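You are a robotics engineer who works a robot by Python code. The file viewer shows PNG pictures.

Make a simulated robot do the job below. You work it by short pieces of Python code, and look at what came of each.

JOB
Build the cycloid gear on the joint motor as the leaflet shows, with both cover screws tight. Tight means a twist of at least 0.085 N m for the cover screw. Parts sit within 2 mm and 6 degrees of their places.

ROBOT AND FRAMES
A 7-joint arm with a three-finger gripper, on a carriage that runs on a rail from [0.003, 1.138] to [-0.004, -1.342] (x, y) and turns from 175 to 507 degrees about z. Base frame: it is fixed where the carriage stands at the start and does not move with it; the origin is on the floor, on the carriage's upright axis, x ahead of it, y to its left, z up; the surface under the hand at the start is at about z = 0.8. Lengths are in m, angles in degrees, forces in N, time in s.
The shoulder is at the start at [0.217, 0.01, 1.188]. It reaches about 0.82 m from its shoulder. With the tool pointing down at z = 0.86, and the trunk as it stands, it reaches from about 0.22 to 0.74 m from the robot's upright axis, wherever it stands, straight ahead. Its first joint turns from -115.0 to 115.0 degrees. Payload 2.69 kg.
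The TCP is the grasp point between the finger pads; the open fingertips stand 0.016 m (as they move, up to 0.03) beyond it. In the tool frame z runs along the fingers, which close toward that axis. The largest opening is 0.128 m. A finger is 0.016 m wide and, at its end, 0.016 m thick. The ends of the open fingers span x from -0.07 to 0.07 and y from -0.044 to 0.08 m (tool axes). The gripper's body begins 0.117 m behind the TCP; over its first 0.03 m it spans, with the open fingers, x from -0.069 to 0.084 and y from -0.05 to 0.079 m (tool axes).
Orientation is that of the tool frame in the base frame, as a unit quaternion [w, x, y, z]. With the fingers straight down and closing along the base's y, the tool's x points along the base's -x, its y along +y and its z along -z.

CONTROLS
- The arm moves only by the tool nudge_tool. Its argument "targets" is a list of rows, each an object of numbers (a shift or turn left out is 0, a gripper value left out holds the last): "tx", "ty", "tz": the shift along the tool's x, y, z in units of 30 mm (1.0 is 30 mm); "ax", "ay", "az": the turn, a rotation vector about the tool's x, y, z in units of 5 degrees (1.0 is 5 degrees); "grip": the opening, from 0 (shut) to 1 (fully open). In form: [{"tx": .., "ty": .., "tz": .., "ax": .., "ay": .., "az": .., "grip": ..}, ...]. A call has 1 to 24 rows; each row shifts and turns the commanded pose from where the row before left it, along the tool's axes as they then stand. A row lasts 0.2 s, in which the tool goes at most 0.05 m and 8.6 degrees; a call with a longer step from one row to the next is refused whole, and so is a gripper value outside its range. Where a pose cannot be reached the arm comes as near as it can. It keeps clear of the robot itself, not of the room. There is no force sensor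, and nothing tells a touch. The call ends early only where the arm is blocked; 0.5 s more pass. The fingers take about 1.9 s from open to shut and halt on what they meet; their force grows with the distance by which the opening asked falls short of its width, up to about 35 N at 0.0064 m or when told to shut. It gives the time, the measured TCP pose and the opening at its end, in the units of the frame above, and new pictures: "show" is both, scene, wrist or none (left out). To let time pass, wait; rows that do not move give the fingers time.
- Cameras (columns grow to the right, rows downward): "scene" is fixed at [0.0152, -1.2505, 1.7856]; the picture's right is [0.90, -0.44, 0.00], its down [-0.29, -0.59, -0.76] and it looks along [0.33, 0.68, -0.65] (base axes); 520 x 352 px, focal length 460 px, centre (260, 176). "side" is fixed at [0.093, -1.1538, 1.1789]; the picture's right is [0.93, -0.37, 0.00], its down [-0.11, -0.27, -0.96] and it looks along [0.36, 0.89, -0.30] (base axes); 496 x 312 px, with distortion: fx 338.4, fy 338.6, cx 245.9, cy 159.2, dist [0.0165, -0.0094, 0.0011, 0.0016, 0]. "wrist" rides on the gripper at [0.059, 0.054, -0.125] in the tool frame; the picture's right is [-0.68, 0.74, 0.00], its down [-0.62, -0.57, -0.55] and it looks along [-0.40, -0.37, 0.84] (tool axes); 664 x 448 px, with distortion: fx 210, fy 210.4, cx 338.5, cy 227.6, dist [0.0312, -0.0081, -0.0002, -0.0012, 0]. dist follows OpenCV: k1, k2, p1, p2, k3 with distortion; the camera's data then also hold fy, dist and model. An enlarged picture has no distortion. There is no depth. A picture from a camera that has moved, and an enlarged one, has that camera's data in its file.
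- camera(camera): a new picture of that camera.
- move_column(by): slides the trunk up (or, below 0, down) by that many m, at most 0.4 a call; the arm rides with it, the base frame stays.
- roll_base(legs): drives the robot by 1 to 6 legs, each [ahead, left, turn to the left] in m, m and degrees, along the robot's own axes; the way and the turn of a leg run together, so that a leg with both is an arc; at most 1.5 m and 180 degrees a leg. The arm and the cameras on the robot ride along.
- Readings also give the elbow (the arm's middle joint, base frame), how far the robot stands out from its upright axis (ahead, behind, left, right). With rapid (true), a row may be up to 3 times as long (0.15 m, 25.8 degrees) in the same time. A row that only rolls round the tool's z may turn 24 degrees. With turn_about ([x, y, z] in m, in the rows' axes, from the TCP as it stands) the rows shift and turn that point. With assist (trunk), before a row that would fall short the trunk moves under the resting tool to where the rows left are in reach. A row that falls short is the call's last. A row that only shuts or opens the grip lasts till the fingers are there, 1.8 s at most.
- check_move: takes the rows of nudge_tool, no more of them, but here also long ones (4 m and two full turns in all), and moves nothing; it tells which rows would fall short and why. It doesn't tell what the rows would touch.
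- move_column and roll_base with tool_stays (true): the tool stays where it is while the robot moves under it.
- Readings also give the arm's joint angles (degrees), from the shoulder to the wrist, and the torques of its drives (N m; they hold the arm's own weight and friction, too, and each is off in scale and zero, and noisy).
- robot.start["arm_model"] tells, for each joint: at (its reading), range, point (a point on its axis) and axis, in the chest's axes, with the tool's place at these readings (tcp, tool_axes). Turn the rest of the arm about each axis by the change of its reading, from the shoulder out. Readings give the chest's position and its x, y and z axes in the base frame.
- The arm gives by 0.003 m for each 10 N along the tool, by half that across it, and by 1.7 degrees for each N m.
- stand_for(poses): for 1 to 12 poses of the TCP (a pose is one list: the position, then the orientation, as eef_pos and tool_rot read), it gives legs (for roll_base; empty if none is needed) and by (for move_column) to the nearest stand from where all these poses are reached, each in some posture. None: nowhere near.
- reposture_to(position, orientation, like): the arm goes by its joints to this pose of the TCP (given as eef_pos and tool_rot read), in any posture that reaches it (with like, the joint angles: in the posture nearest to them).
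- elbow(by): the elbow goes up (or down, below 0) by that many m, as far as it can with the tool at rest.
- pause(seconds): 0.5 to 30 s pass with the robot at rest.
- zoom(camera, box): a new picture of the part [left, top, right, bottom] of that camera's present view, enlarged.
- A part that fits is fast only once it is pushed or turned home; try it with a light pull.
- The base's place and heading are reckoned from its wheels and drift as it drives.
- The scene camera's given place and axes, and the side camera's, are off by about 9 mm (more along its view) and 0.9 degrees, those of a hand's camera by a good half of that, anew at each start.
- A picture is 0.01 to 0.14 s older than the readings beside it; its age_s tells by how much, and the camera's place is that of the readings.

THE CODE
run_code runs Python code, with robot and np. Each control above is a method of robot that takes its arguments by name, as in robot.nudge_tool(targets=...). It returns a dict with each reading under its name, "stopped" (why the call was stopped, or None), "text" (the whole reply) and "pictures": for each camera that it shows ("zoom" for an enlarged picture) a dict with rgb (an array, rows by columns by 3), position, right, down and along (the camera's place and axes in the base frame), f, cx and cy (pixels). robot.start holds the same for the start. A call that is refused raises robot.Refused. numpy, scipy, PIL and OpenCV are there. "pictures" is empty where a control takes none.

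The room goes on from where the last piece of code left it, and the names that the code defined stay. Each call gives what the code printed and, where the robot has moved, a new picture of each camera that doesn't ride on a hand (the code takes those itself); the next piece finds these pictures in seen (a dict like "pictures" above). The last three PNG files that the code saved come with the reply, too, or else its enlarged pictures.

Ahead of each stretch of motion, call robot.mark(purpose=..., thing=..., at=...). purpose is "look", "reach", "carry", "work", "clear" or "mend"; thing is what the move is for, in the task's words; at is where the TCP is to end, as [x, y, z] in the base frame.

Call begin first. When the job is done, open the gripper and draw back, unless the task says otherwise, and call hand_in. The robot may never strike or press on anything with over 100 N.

Request:
begin()

```text
The code runs in /workdir/runs/start0.
time_s: 0.0
eef_pos: [0.4929, -0.024, 1.212]
tool_rot: [0.0, 0.0, 1.0, 0.0]
finger_gap: 0.1276
joint angles: [-3.6, 10.6, 1.4, 97.6, -29.5, 97.1, -36.5]
joint torques: [0.72, -0.11, -7.81, -5.88, 0.12, 0.13, -0.23]
elbow: [0.259, 0.0054, 1.4938]
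trunk travel left (down, up): [-0.825, 0.165]
robot x, y, heading: [-0.0005, 0.0001, -0.1]
stands out: [0.573, 0.218, 1.349, 1.552]
chest position: [-0.0003, 0.0005, 1.2072]
chest axes: [[1.0, 0.0, 0.0], [0.0, 1.0, 0.0], [0.0, 0.0, 1.0]]
at 0 s; pictures: scene, side
```

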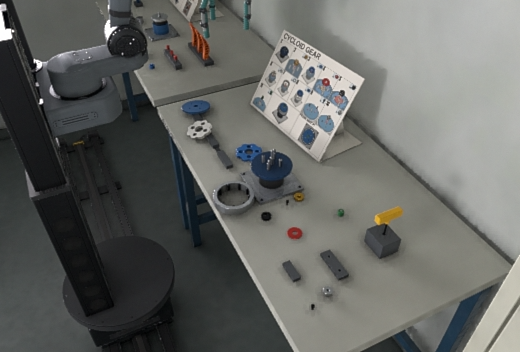

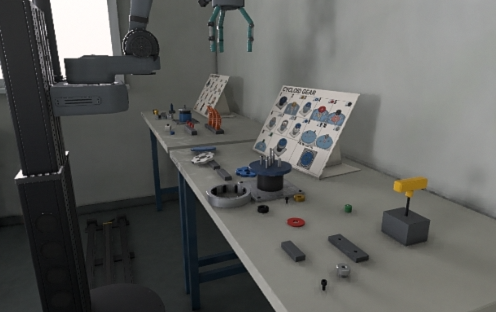

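```python
from PIL import Image
import cv2, json
print(robot.start.keys())
print(robot.start['arm_model'])
for k,v in robot.start['pictures'].items():
    print(k,{a:b for a,b in v.items() if a!='rgb'}, v['rgb'].shape)
def save(p,name,scale=1):
    im=Image.fromarray(p['rgb'])
    if scale!=1: im=im.resize((int(im.width*scale),int(im.height*scale)),Image.LANCZOS)
    im.save(name)
z=robot.zoom(camera='scene',box=[245,25,375,165]); p=z['pictures']['zoom']; print(p['rgb'].shape); save(p,'a.png',2)
z=robot.zoom(camera='side',box=[250,80,365,180]); p=z['pictures']['zoom']; save(p,'b.png',2)
z=robot.camera(camera='wrist'); p=z['pictures']['wrist']; save(p,'c.png',1.5);print({a:b for a,b in p.items() if a!='rgb'})
```

```text
dict_keys(['stopped', 'text', 'time_s', 'eef_pos', 'tool_rot', 'finger_gap', 'joint angles', 'joint torques', 'elbow', 'trunk travel left (down, up)', 'robot x, y, heading', 'stands out', 'chest position', 'chest axes', 'pictures', 'arm_model'])
{'at': [-3.58, 10.59, 1.44, 97.6, -29.53, 97.12, -36.54], 'range': [[-112.0, 112.0], [-135.0, 135.0], [-18.0, 155.0], [2.0, 147.0], [-164.0, 164.0], [-164.0, 164.0], [-172.0, 172.0]], 'point': [[0.06, 0.0, -0.1], [0.2167, 0.0098, -0.02], [0.2167, 0.0098, 0.0], [0.2587, 0.0047, 0.2862], [0.3373, -0.005, 0.3092], [0.4926, -0.0241, 0.2843], [0.4926, -0.0241, 0.2143]], 'axis': [[0.0, 0.0, -1.0], [0.0, 0.0, -1.0], [0.122, 0.9925, 0.0], [0.122, 0.9925, 0.0], [0.9802, -0.1205, -0.1571], [0.5156, 0.6957, -0.5001], [0.0001, 0.0, -1.0]], 'slides': [False, False, False, False, False, False, False], 'tcp': [0.4926, -0.0241, 0.0043], 'tool_axes': [[-1.0, 0.0, -0.0001], [0.0, 1.0, 0.0], [0.0001, 0.0, -1.0]]}
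scene {'position': array([ 0.0152, -1.2505,  1.7856]), 'right': array([ 0.8988, -0.4383,  0.    ]), 'down': array([-0.2862, -0.5869, -0.7574]), 'along': array([ 0.332 ,  0.6808, -0.653 ]), 'f': 460.5, 'cx': 260.0, 'cy': 176.0, 'age_s': 0.125} (352, 520, 3)
wrist {'position': array([0.4336, 0.0308, 1.3369]), 'right': array([0.677, 0.736, 0.001]), 'down': array([ 0.6151, -0.5666,  0.5483]), 'along': array([ 0.4041, -0.3706, -0.8363]), 'f': 210.0, 'cx': 338.5, 'cy': 227.6, 'fy': 210.4, 'dist': array([ 0.0312, -0.0081, -0.0002, -0.0012,  0.    ]), 'model': 'radial', 'age_s': 0.026} (448, 664, 3)
side {'position': array([ 0.093 , -1.1538,  1.1789]), 'right': array([ 0.9278, -0.3732,  0.    ]), 'down': array([-0.1103, -0.2742, -0.9553]), 'along': array([ 0.3565,  0.8863, -0.2955]), 'f': 338.4, 'cx': 245.9, 'cy': 159.2, 'fy': 338.6, 'dist': array([ 0.0165, -0.0094,  0.0011,  0.0016,  0.    ]), 'model': 'radial', 'age_s': 0.072} (312, 496, 3)
(352, 520, 3)
{'position': array([0.4336, 0.0308, 1.3369]), 'right': array([0.677, 0.736, 0.001]), 'down': array([ 0.6151, -0.5666,  0.5483]), 'along': array([ 0.4041, -0.3706, -0.8363]), 'f': 210.0, 'cx': 338.5, 'cy': 227.6, 'fy': 210.4, 'dist': array([ 0.0312, -0.0081, -0.0002, -0.0012,  0.    ]), 'model': 'radial', 'age_s': 0.026}
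at 0 s; pictures: a.png, b.png, c.png
```

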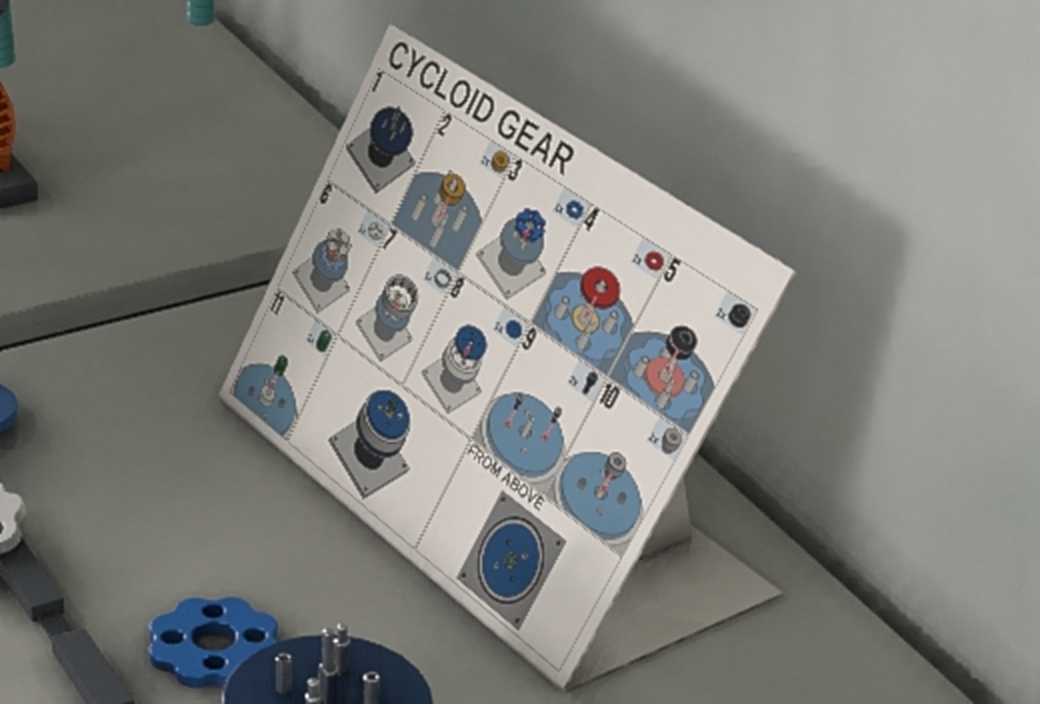

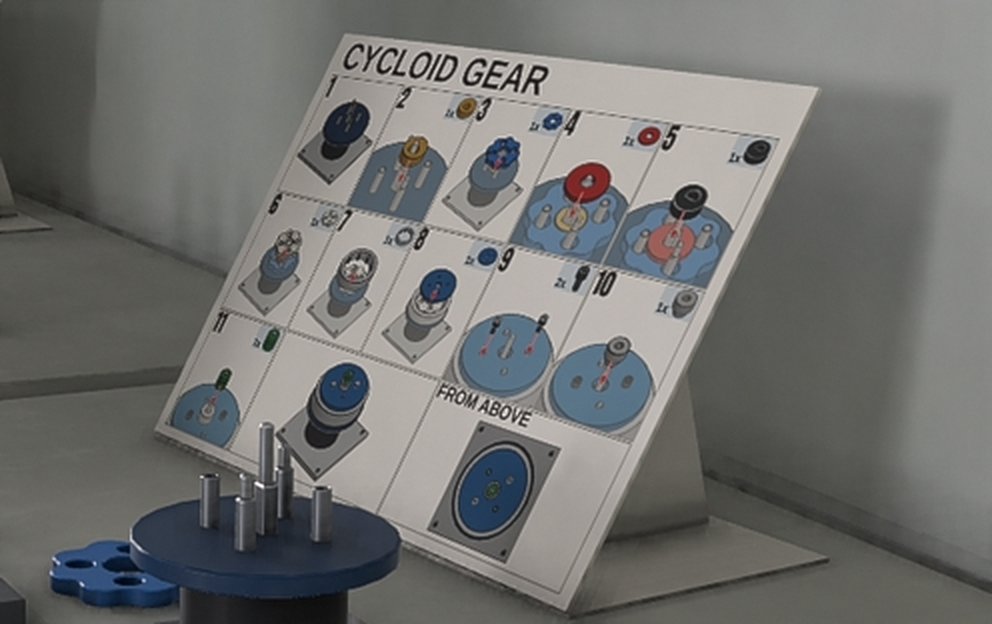

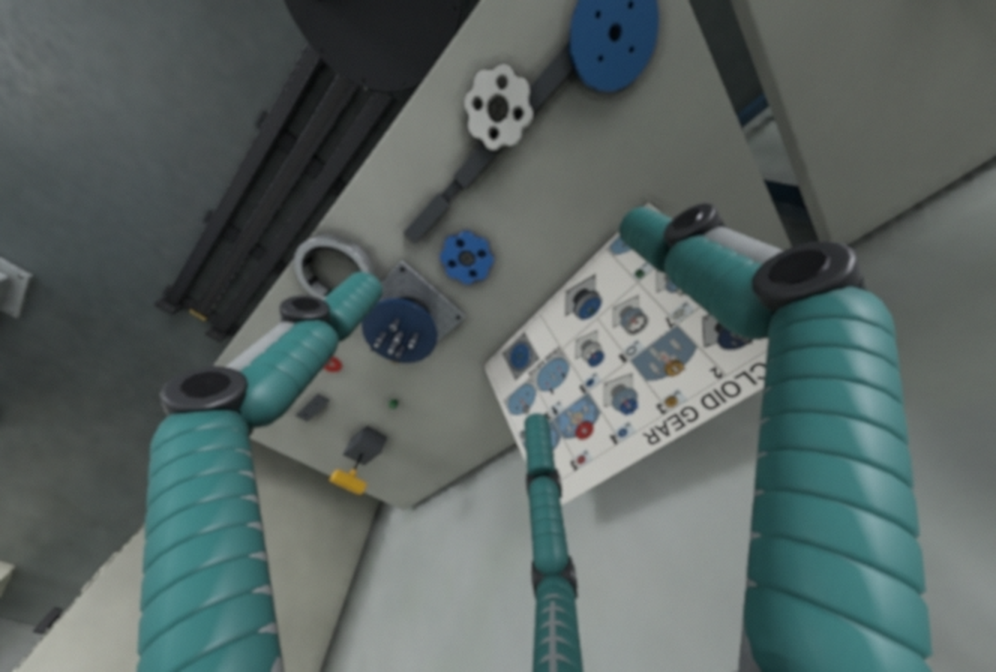

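```python
def zoom(cam,box):
    return robot.zoom(camera=cam,box=[float(b) for b in box])['pictures']['zoom']
def zc(cam,u,v,k=6):
    W,H={'scene':(520,352),'side':(496,312),'wrist':(664,448)}[cam]
    return zoom(cam,[u-W/k/2,v-H/k/2,u+W/k/2,v+H/k/2])
save(zc('scene',295,62),'a.png',2.5)
save(zc('scene',325,95),'b.png',2.5)
save(zc('scene',300,125),'c.png',2.5)
```

```text
at 0 s; pictures: a.png, b.png, c.png
```

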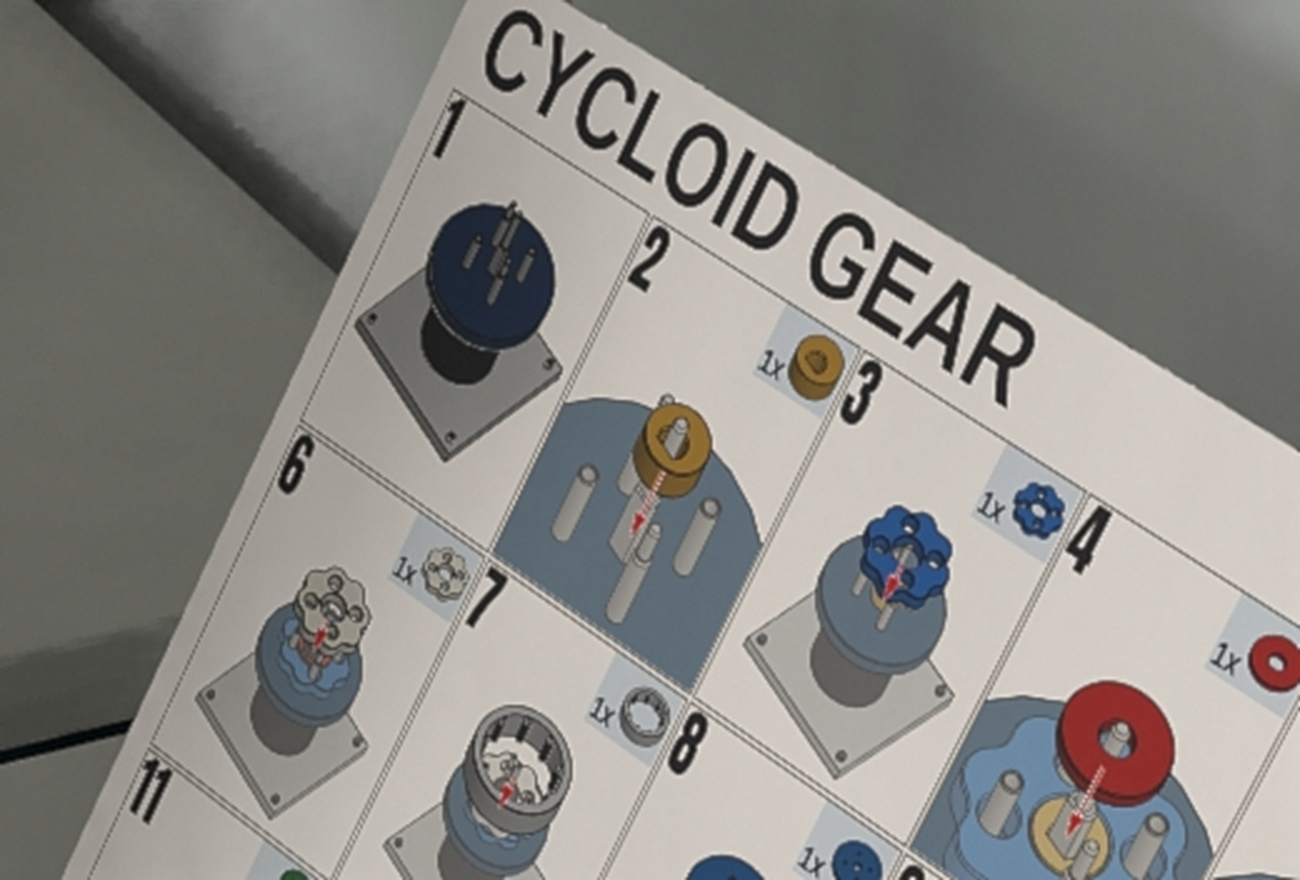

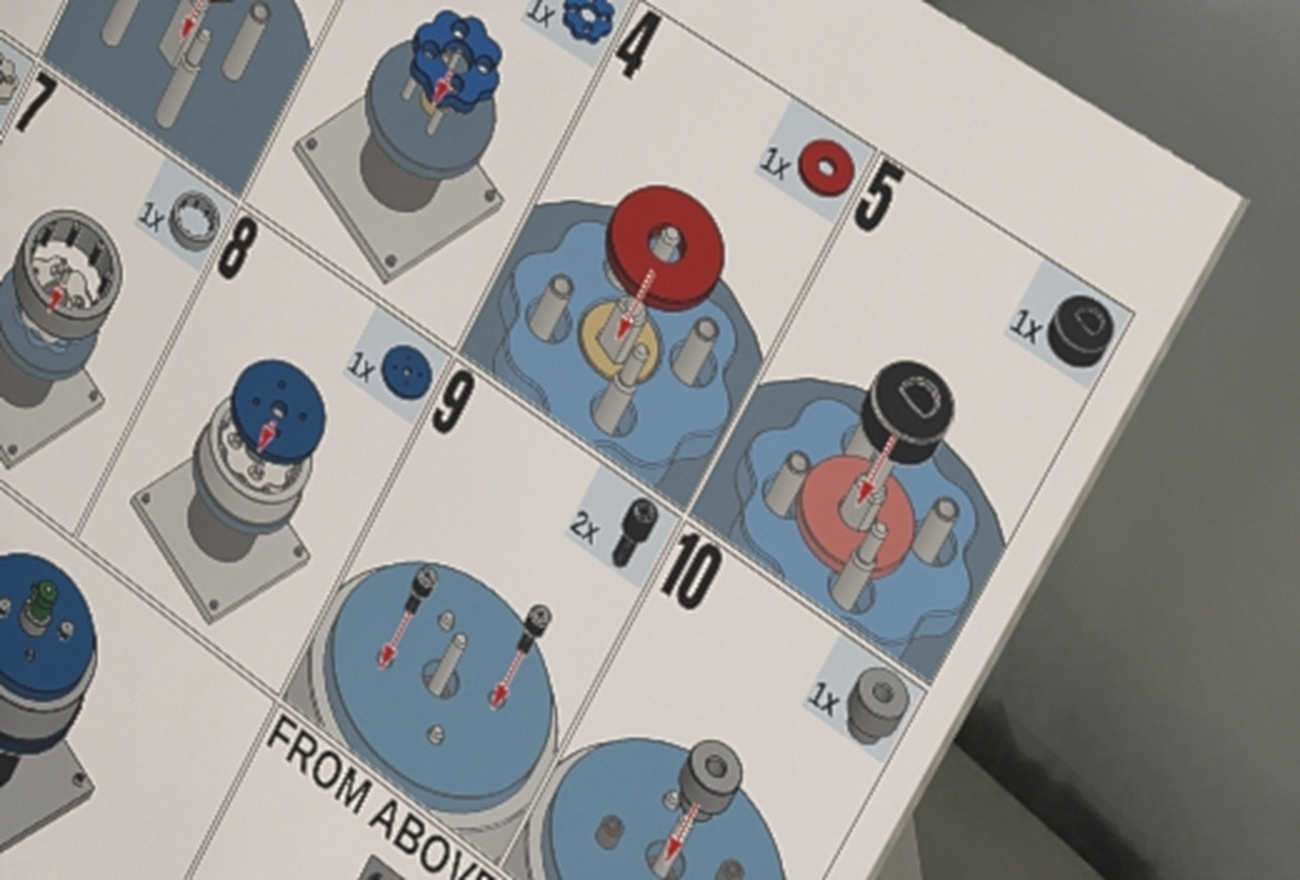

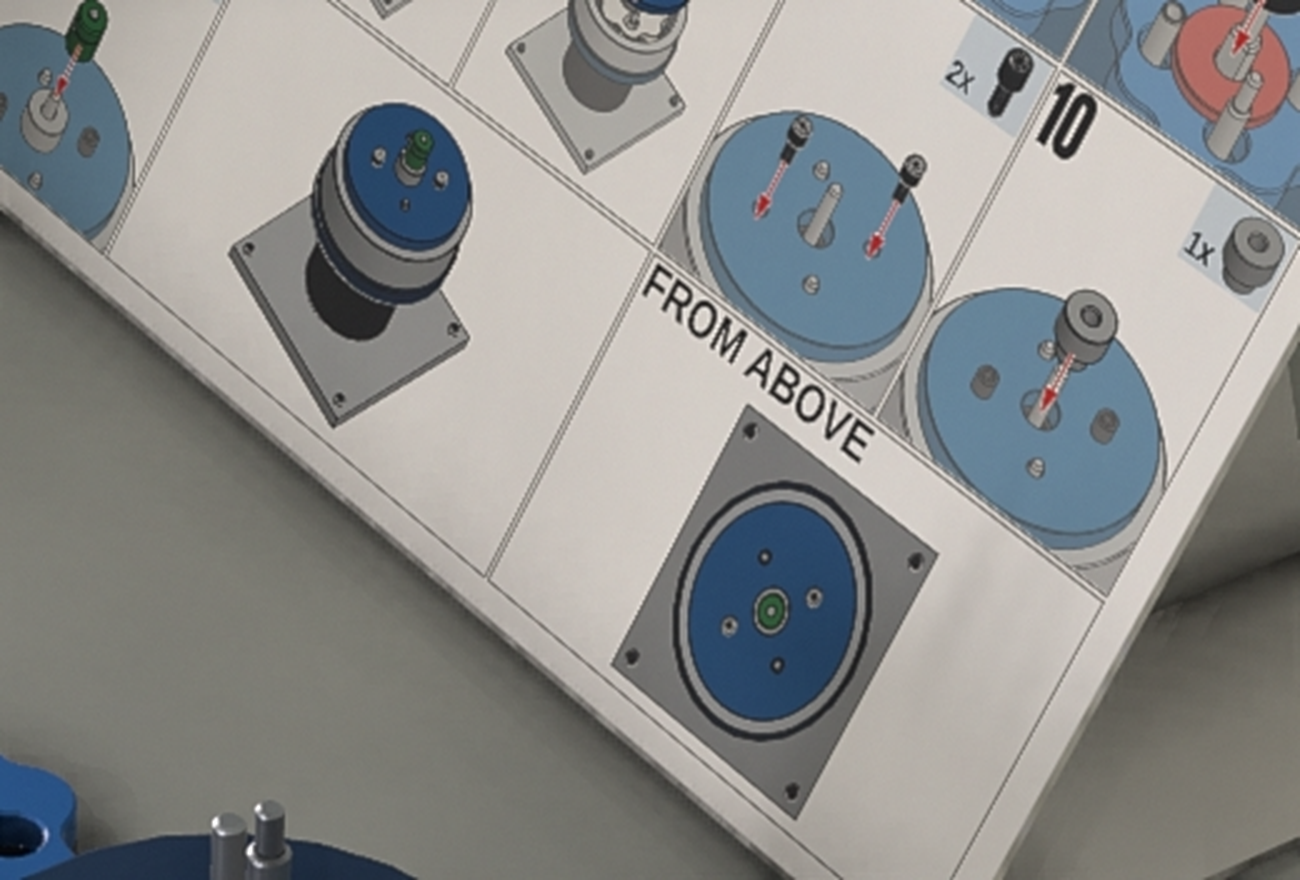

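```python
save(zc('side',320,117),'a.png',2.8)
save(zc('side',300,145),'b.png',2.8)
p=zc('wrist',415,240,3); 
Image.fromarray(p['rgb']).rotate(150,expand=True,resample=Image.BICUBIC).resize((1300,1200)).save('c.png')
```

```text
at 0 s; pictures: a.png, b.png, c.png
```

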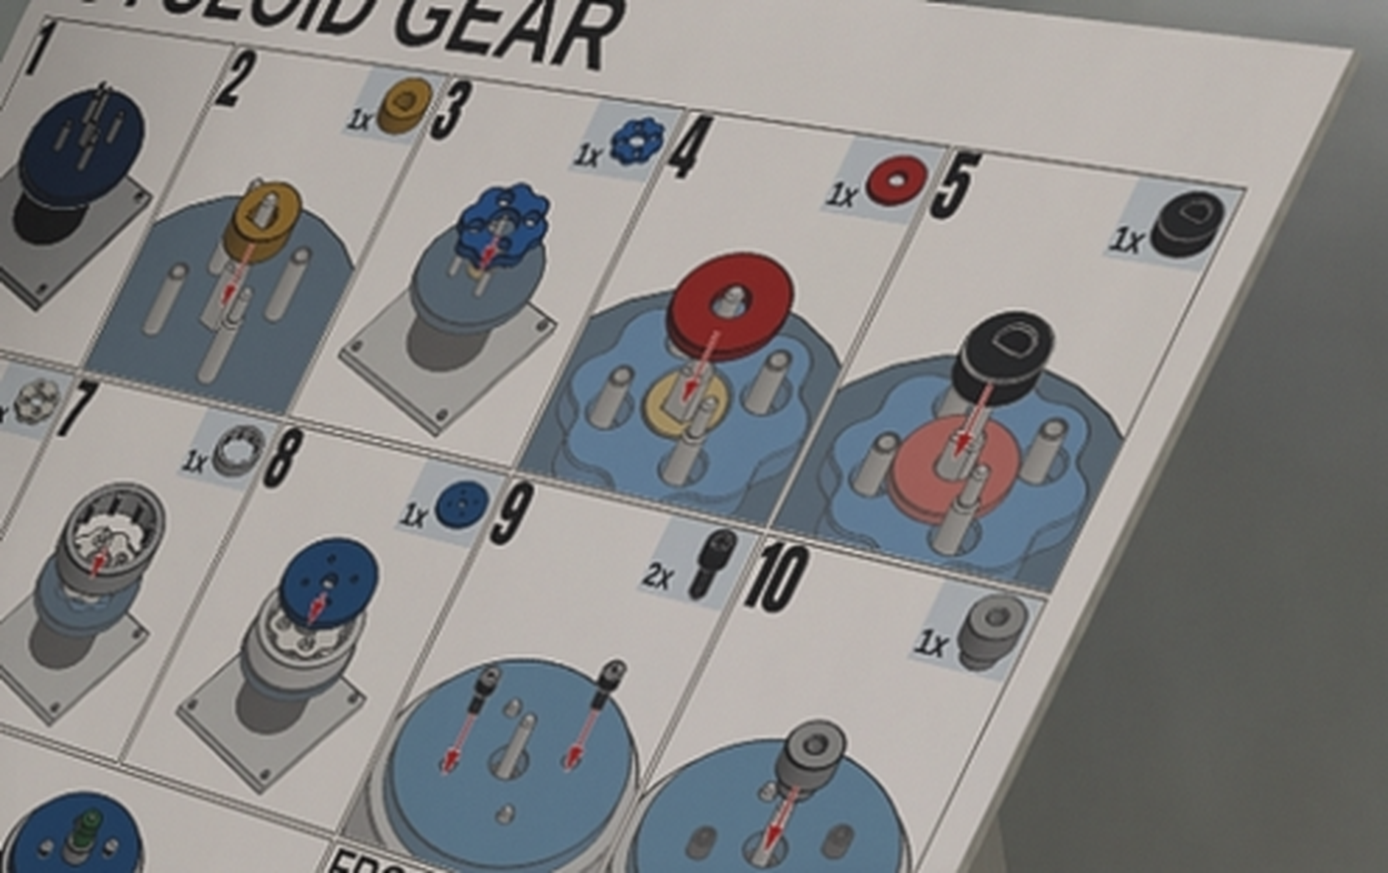

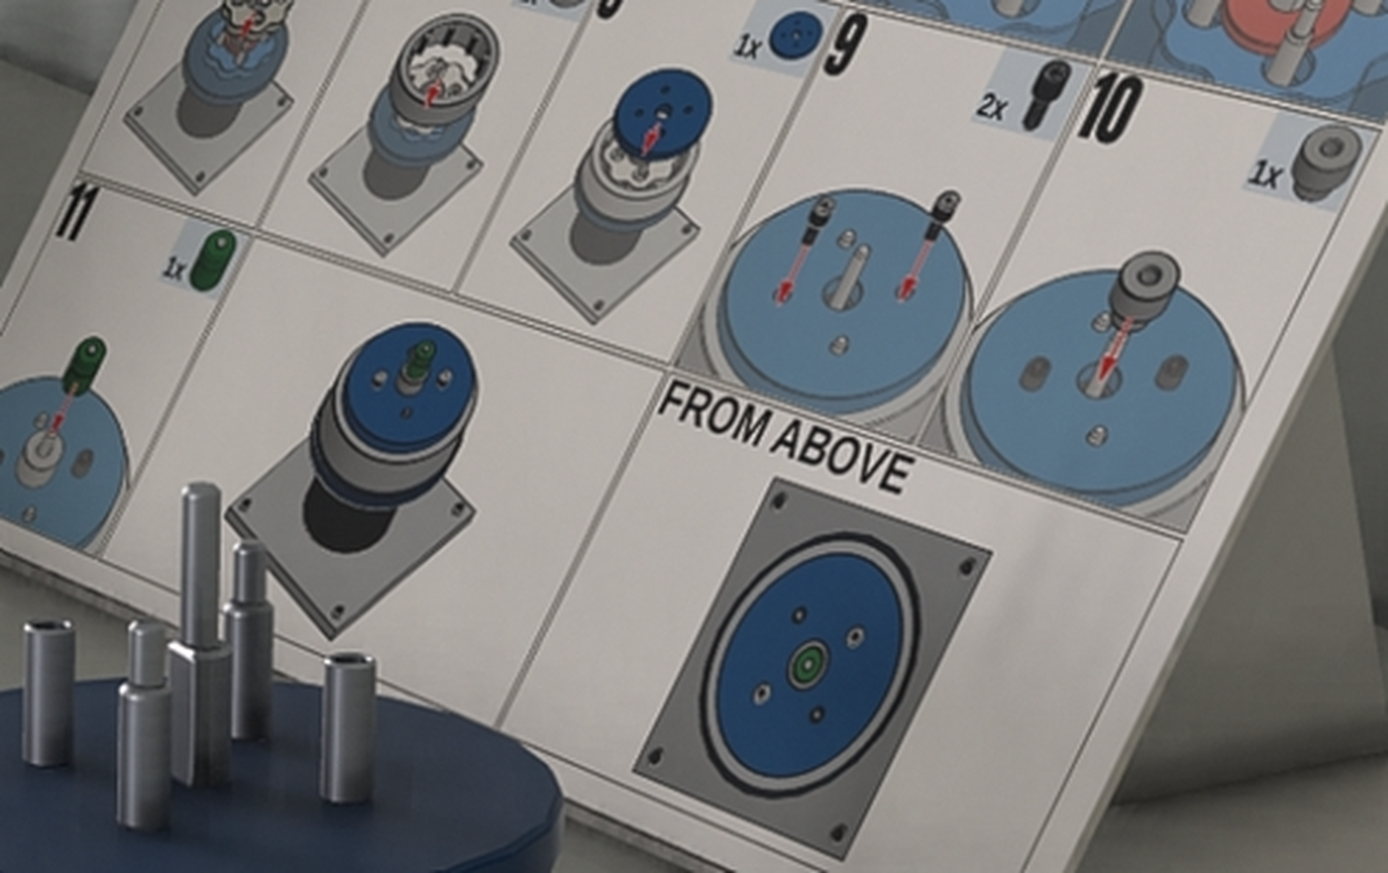

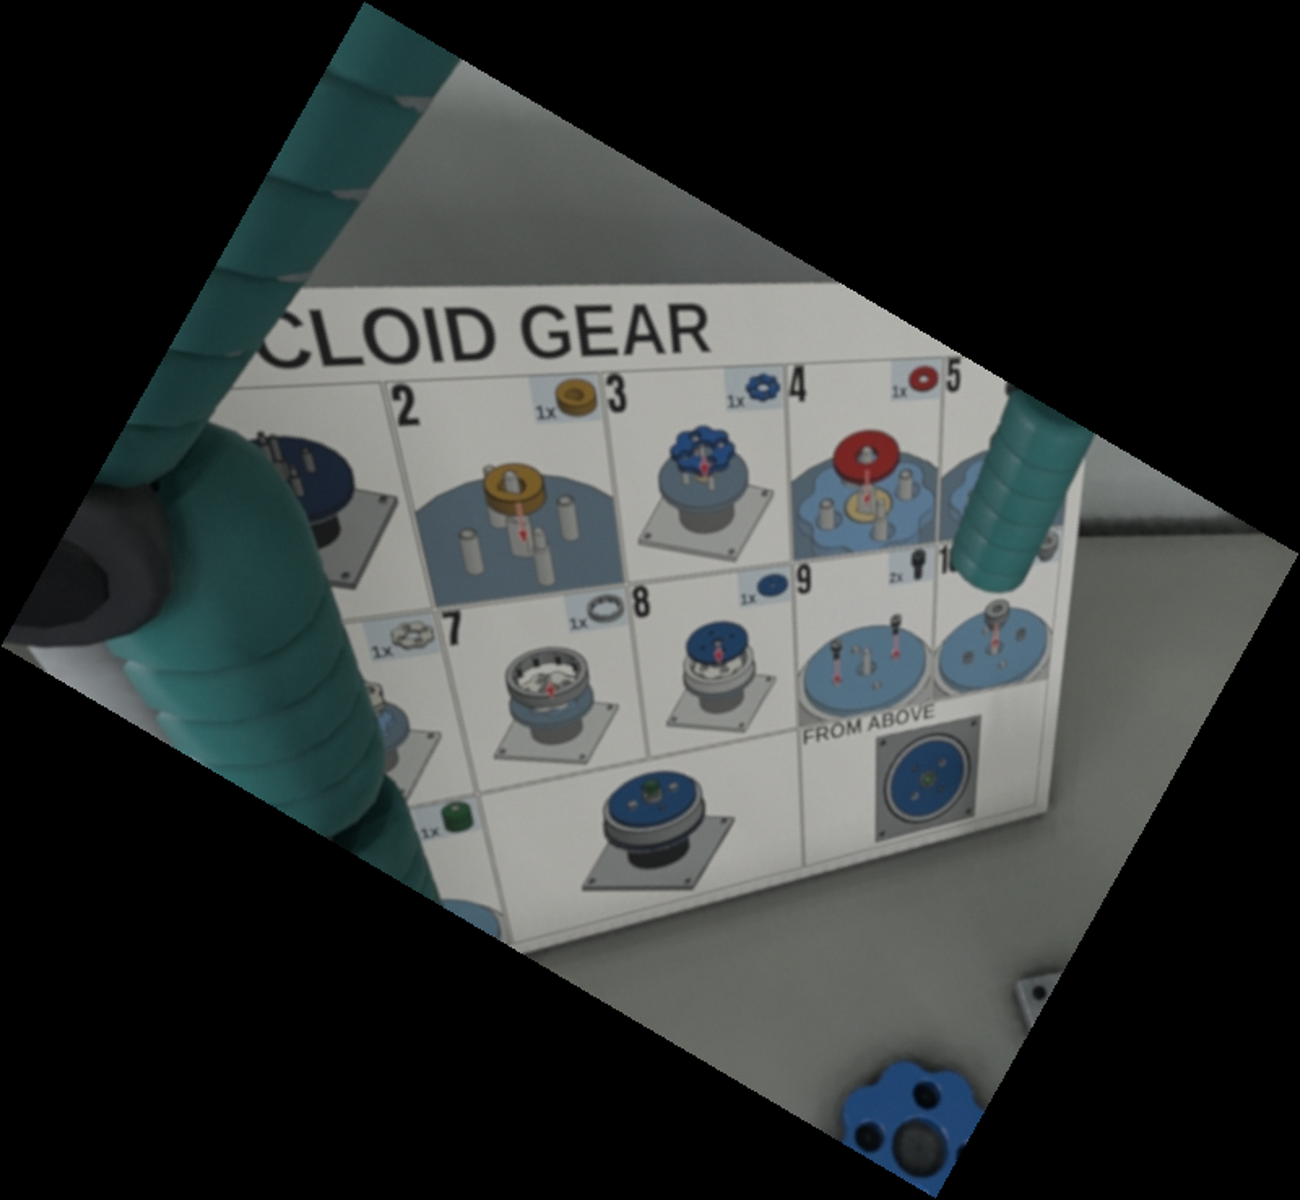

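```python
save(zc('scene',270,180),'a.png',2.5)
save(zc('scene',245,205),'b.png',2.5)
save(zc('scene',215,135,4),'c.png',2.5)
```

```text
at 0 s; pictures: a.png, b.png, c.png
```

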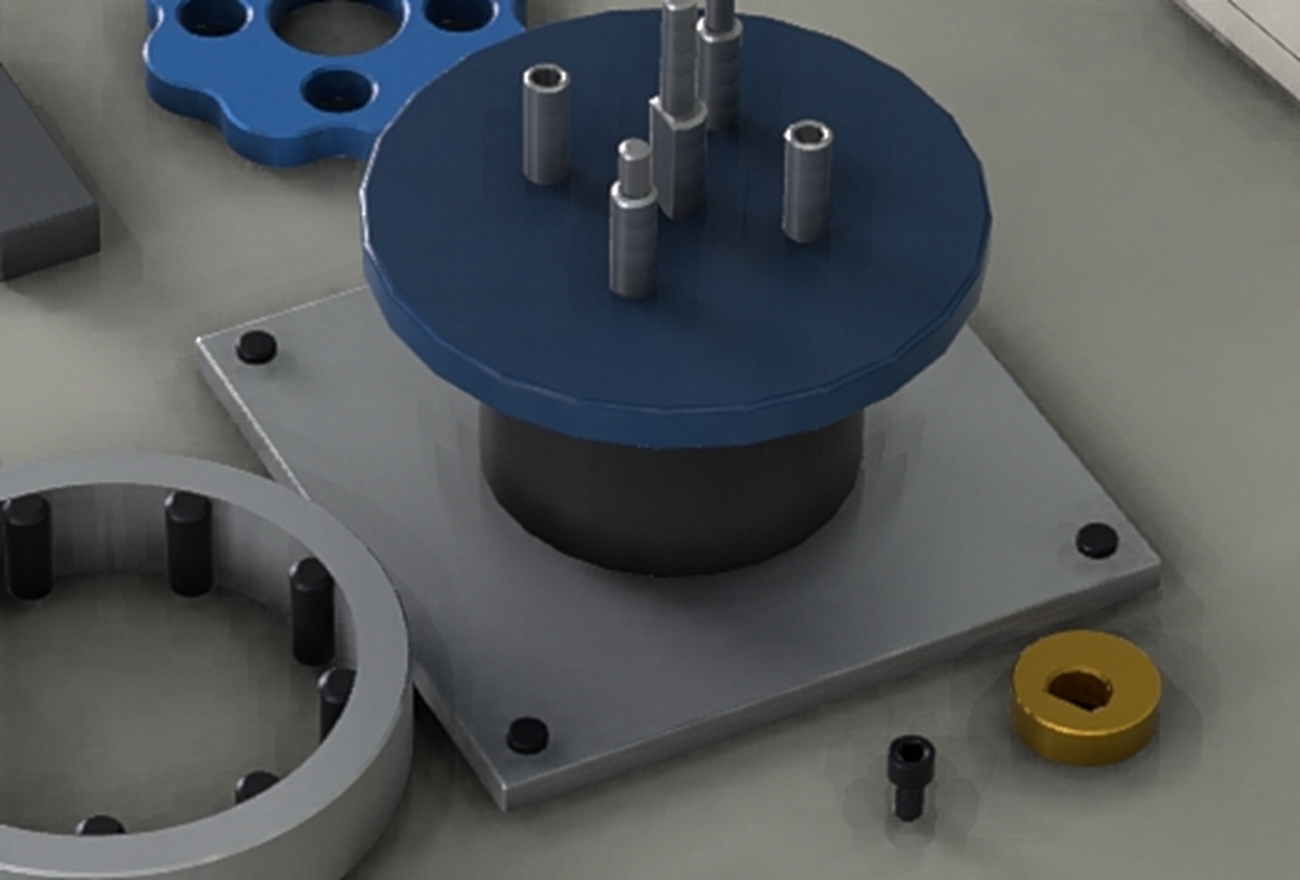

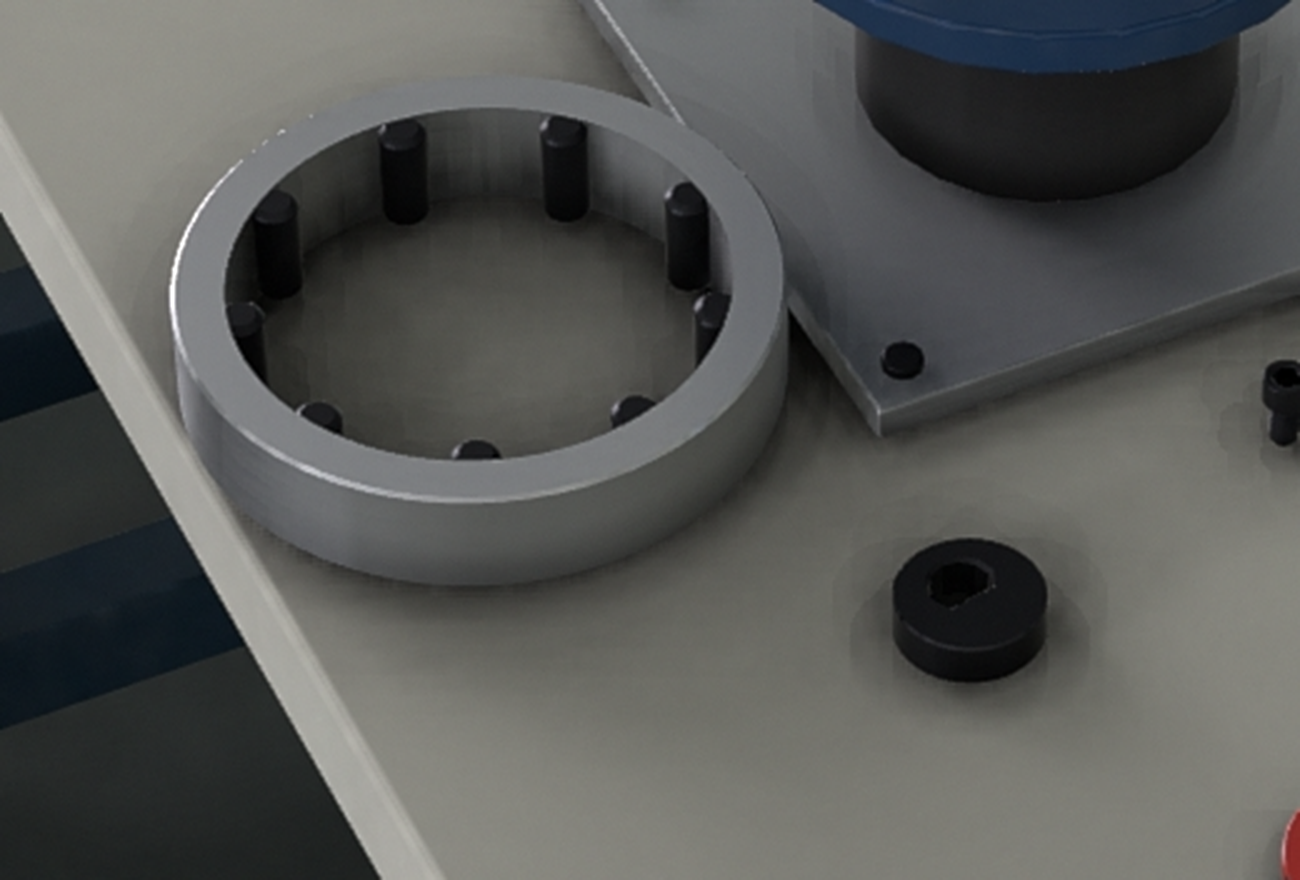

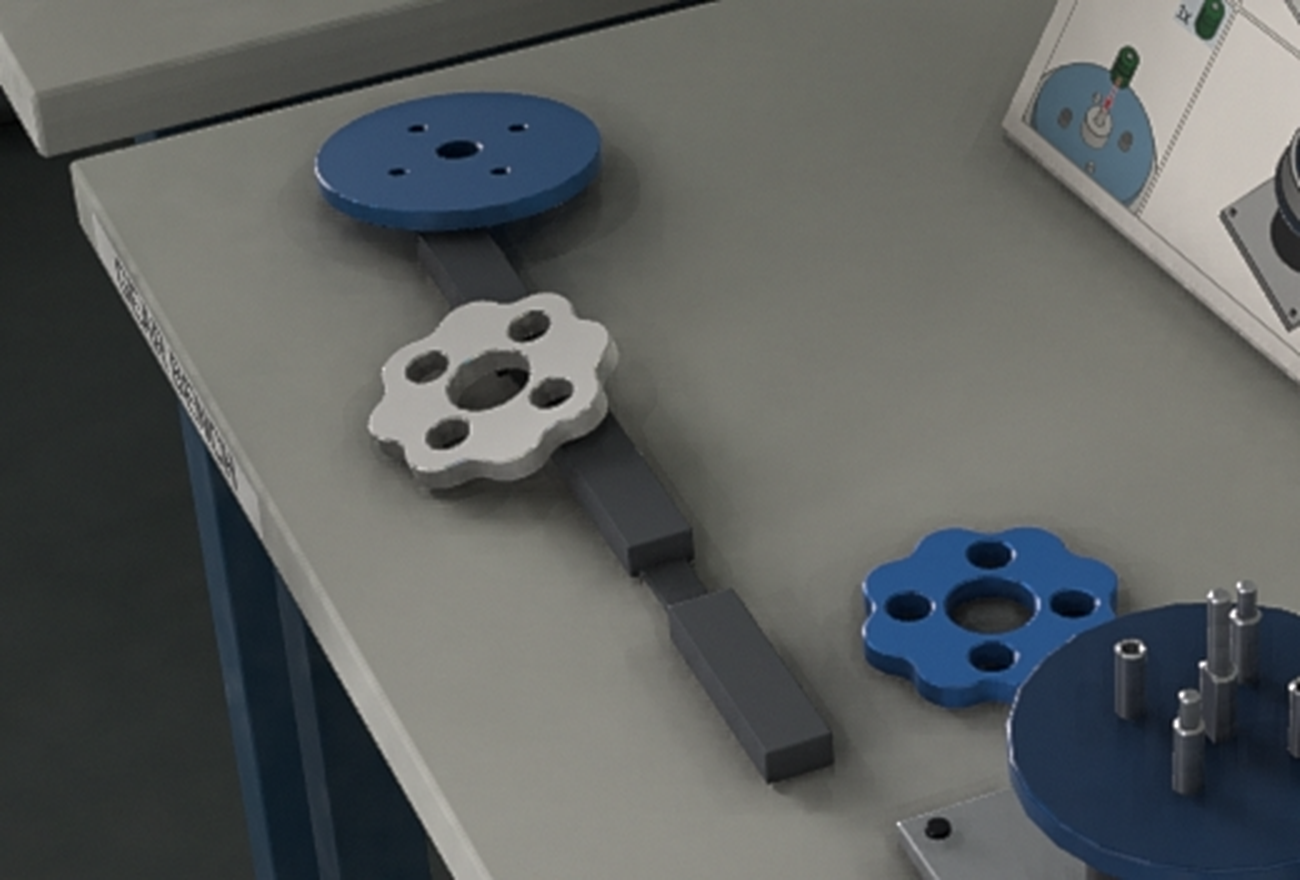

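```python
save(zc('scene',305,215),'a.png',2.5)
save(zc('scene',320,282),'b.png',2.5)
save(zc('scene',375,230),'c.png',2.5)
```

```text
at 0 s; pictures: a.png, b.png, c.png
```

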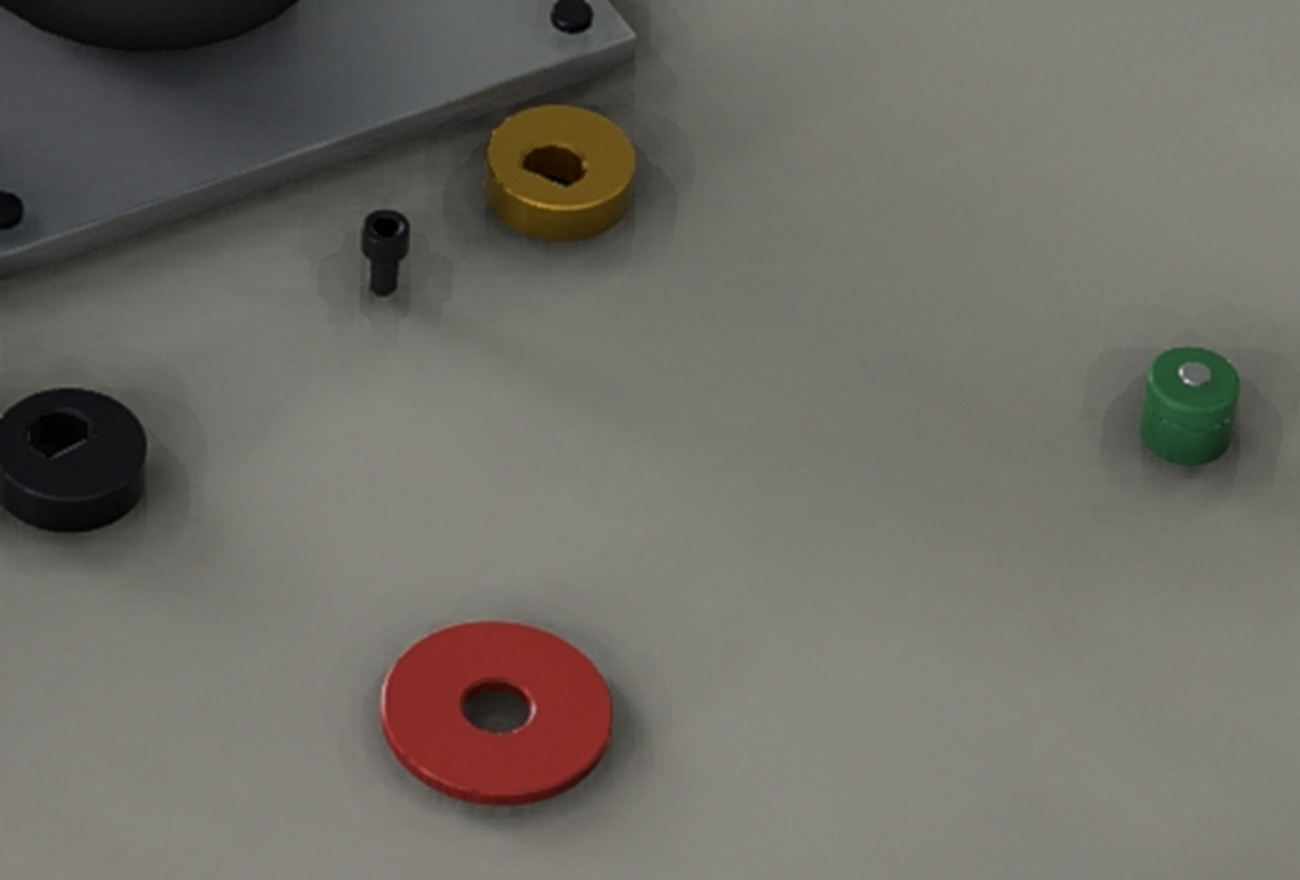

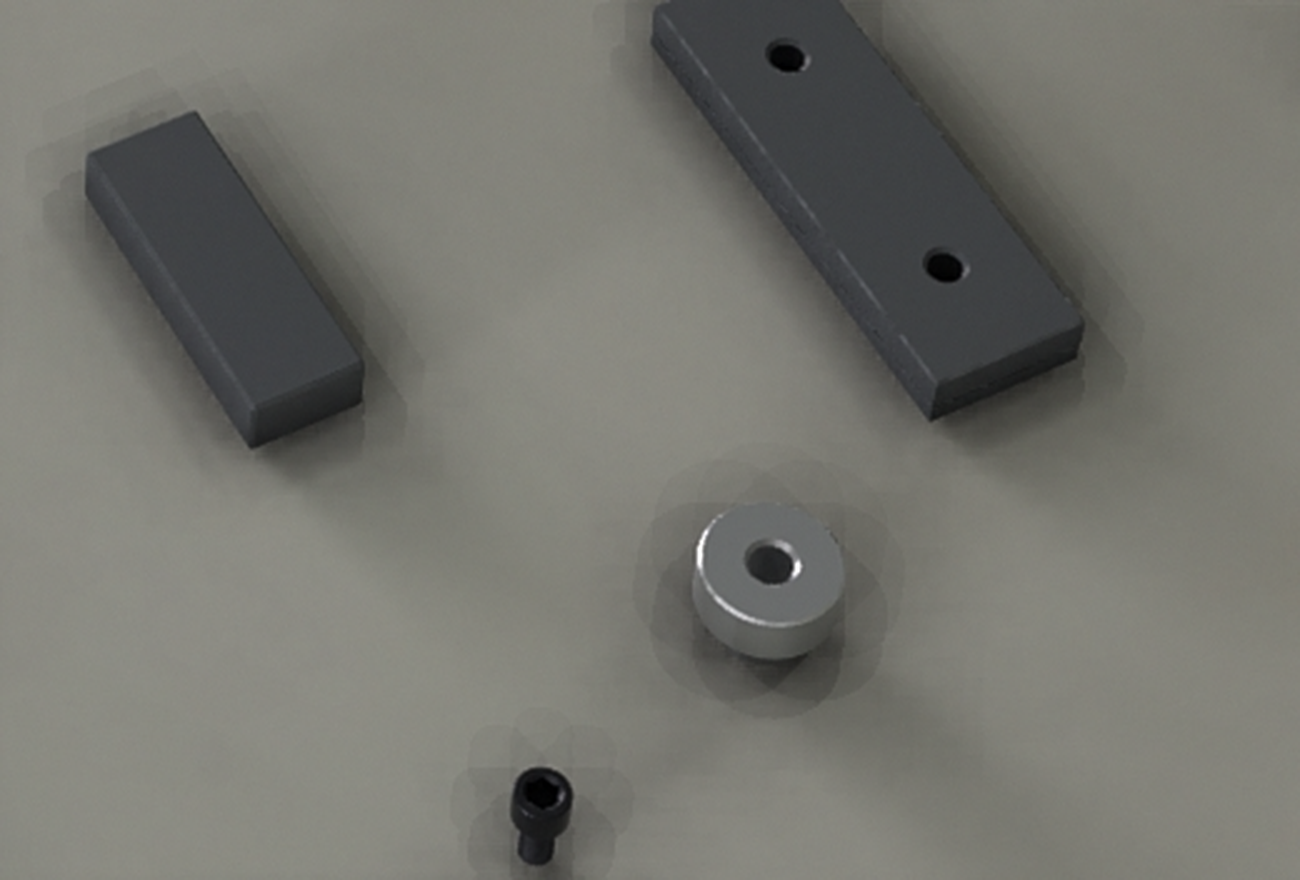

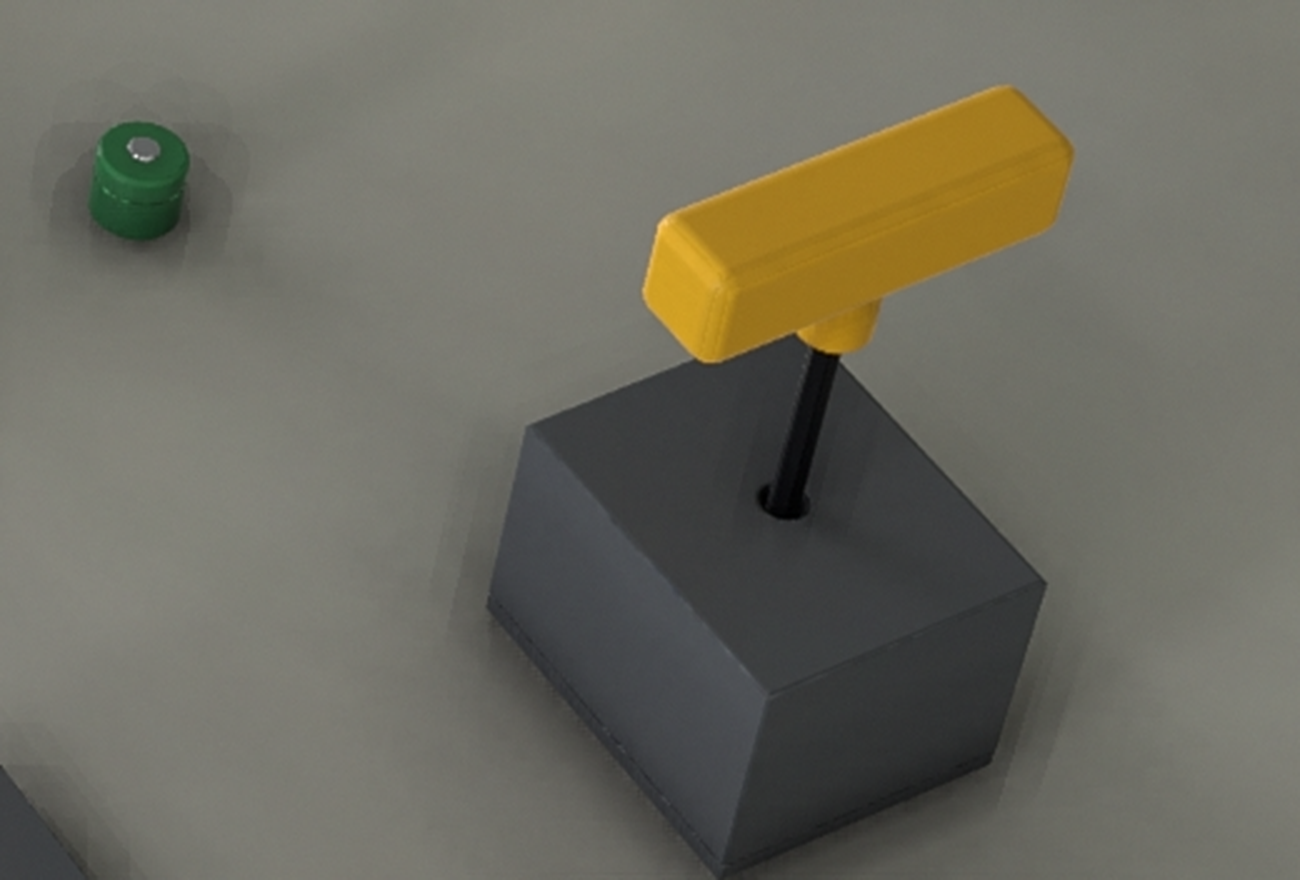

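```python
save(zc('side',270,180,5),'a.png',2.6)
save(zc('side',325,265,5),'b.png',2.6)
save(zc('side',390,210,4),'c.png',2.6)
```

```text
at 0 s; pictures: a.png, b.png, c.png
```

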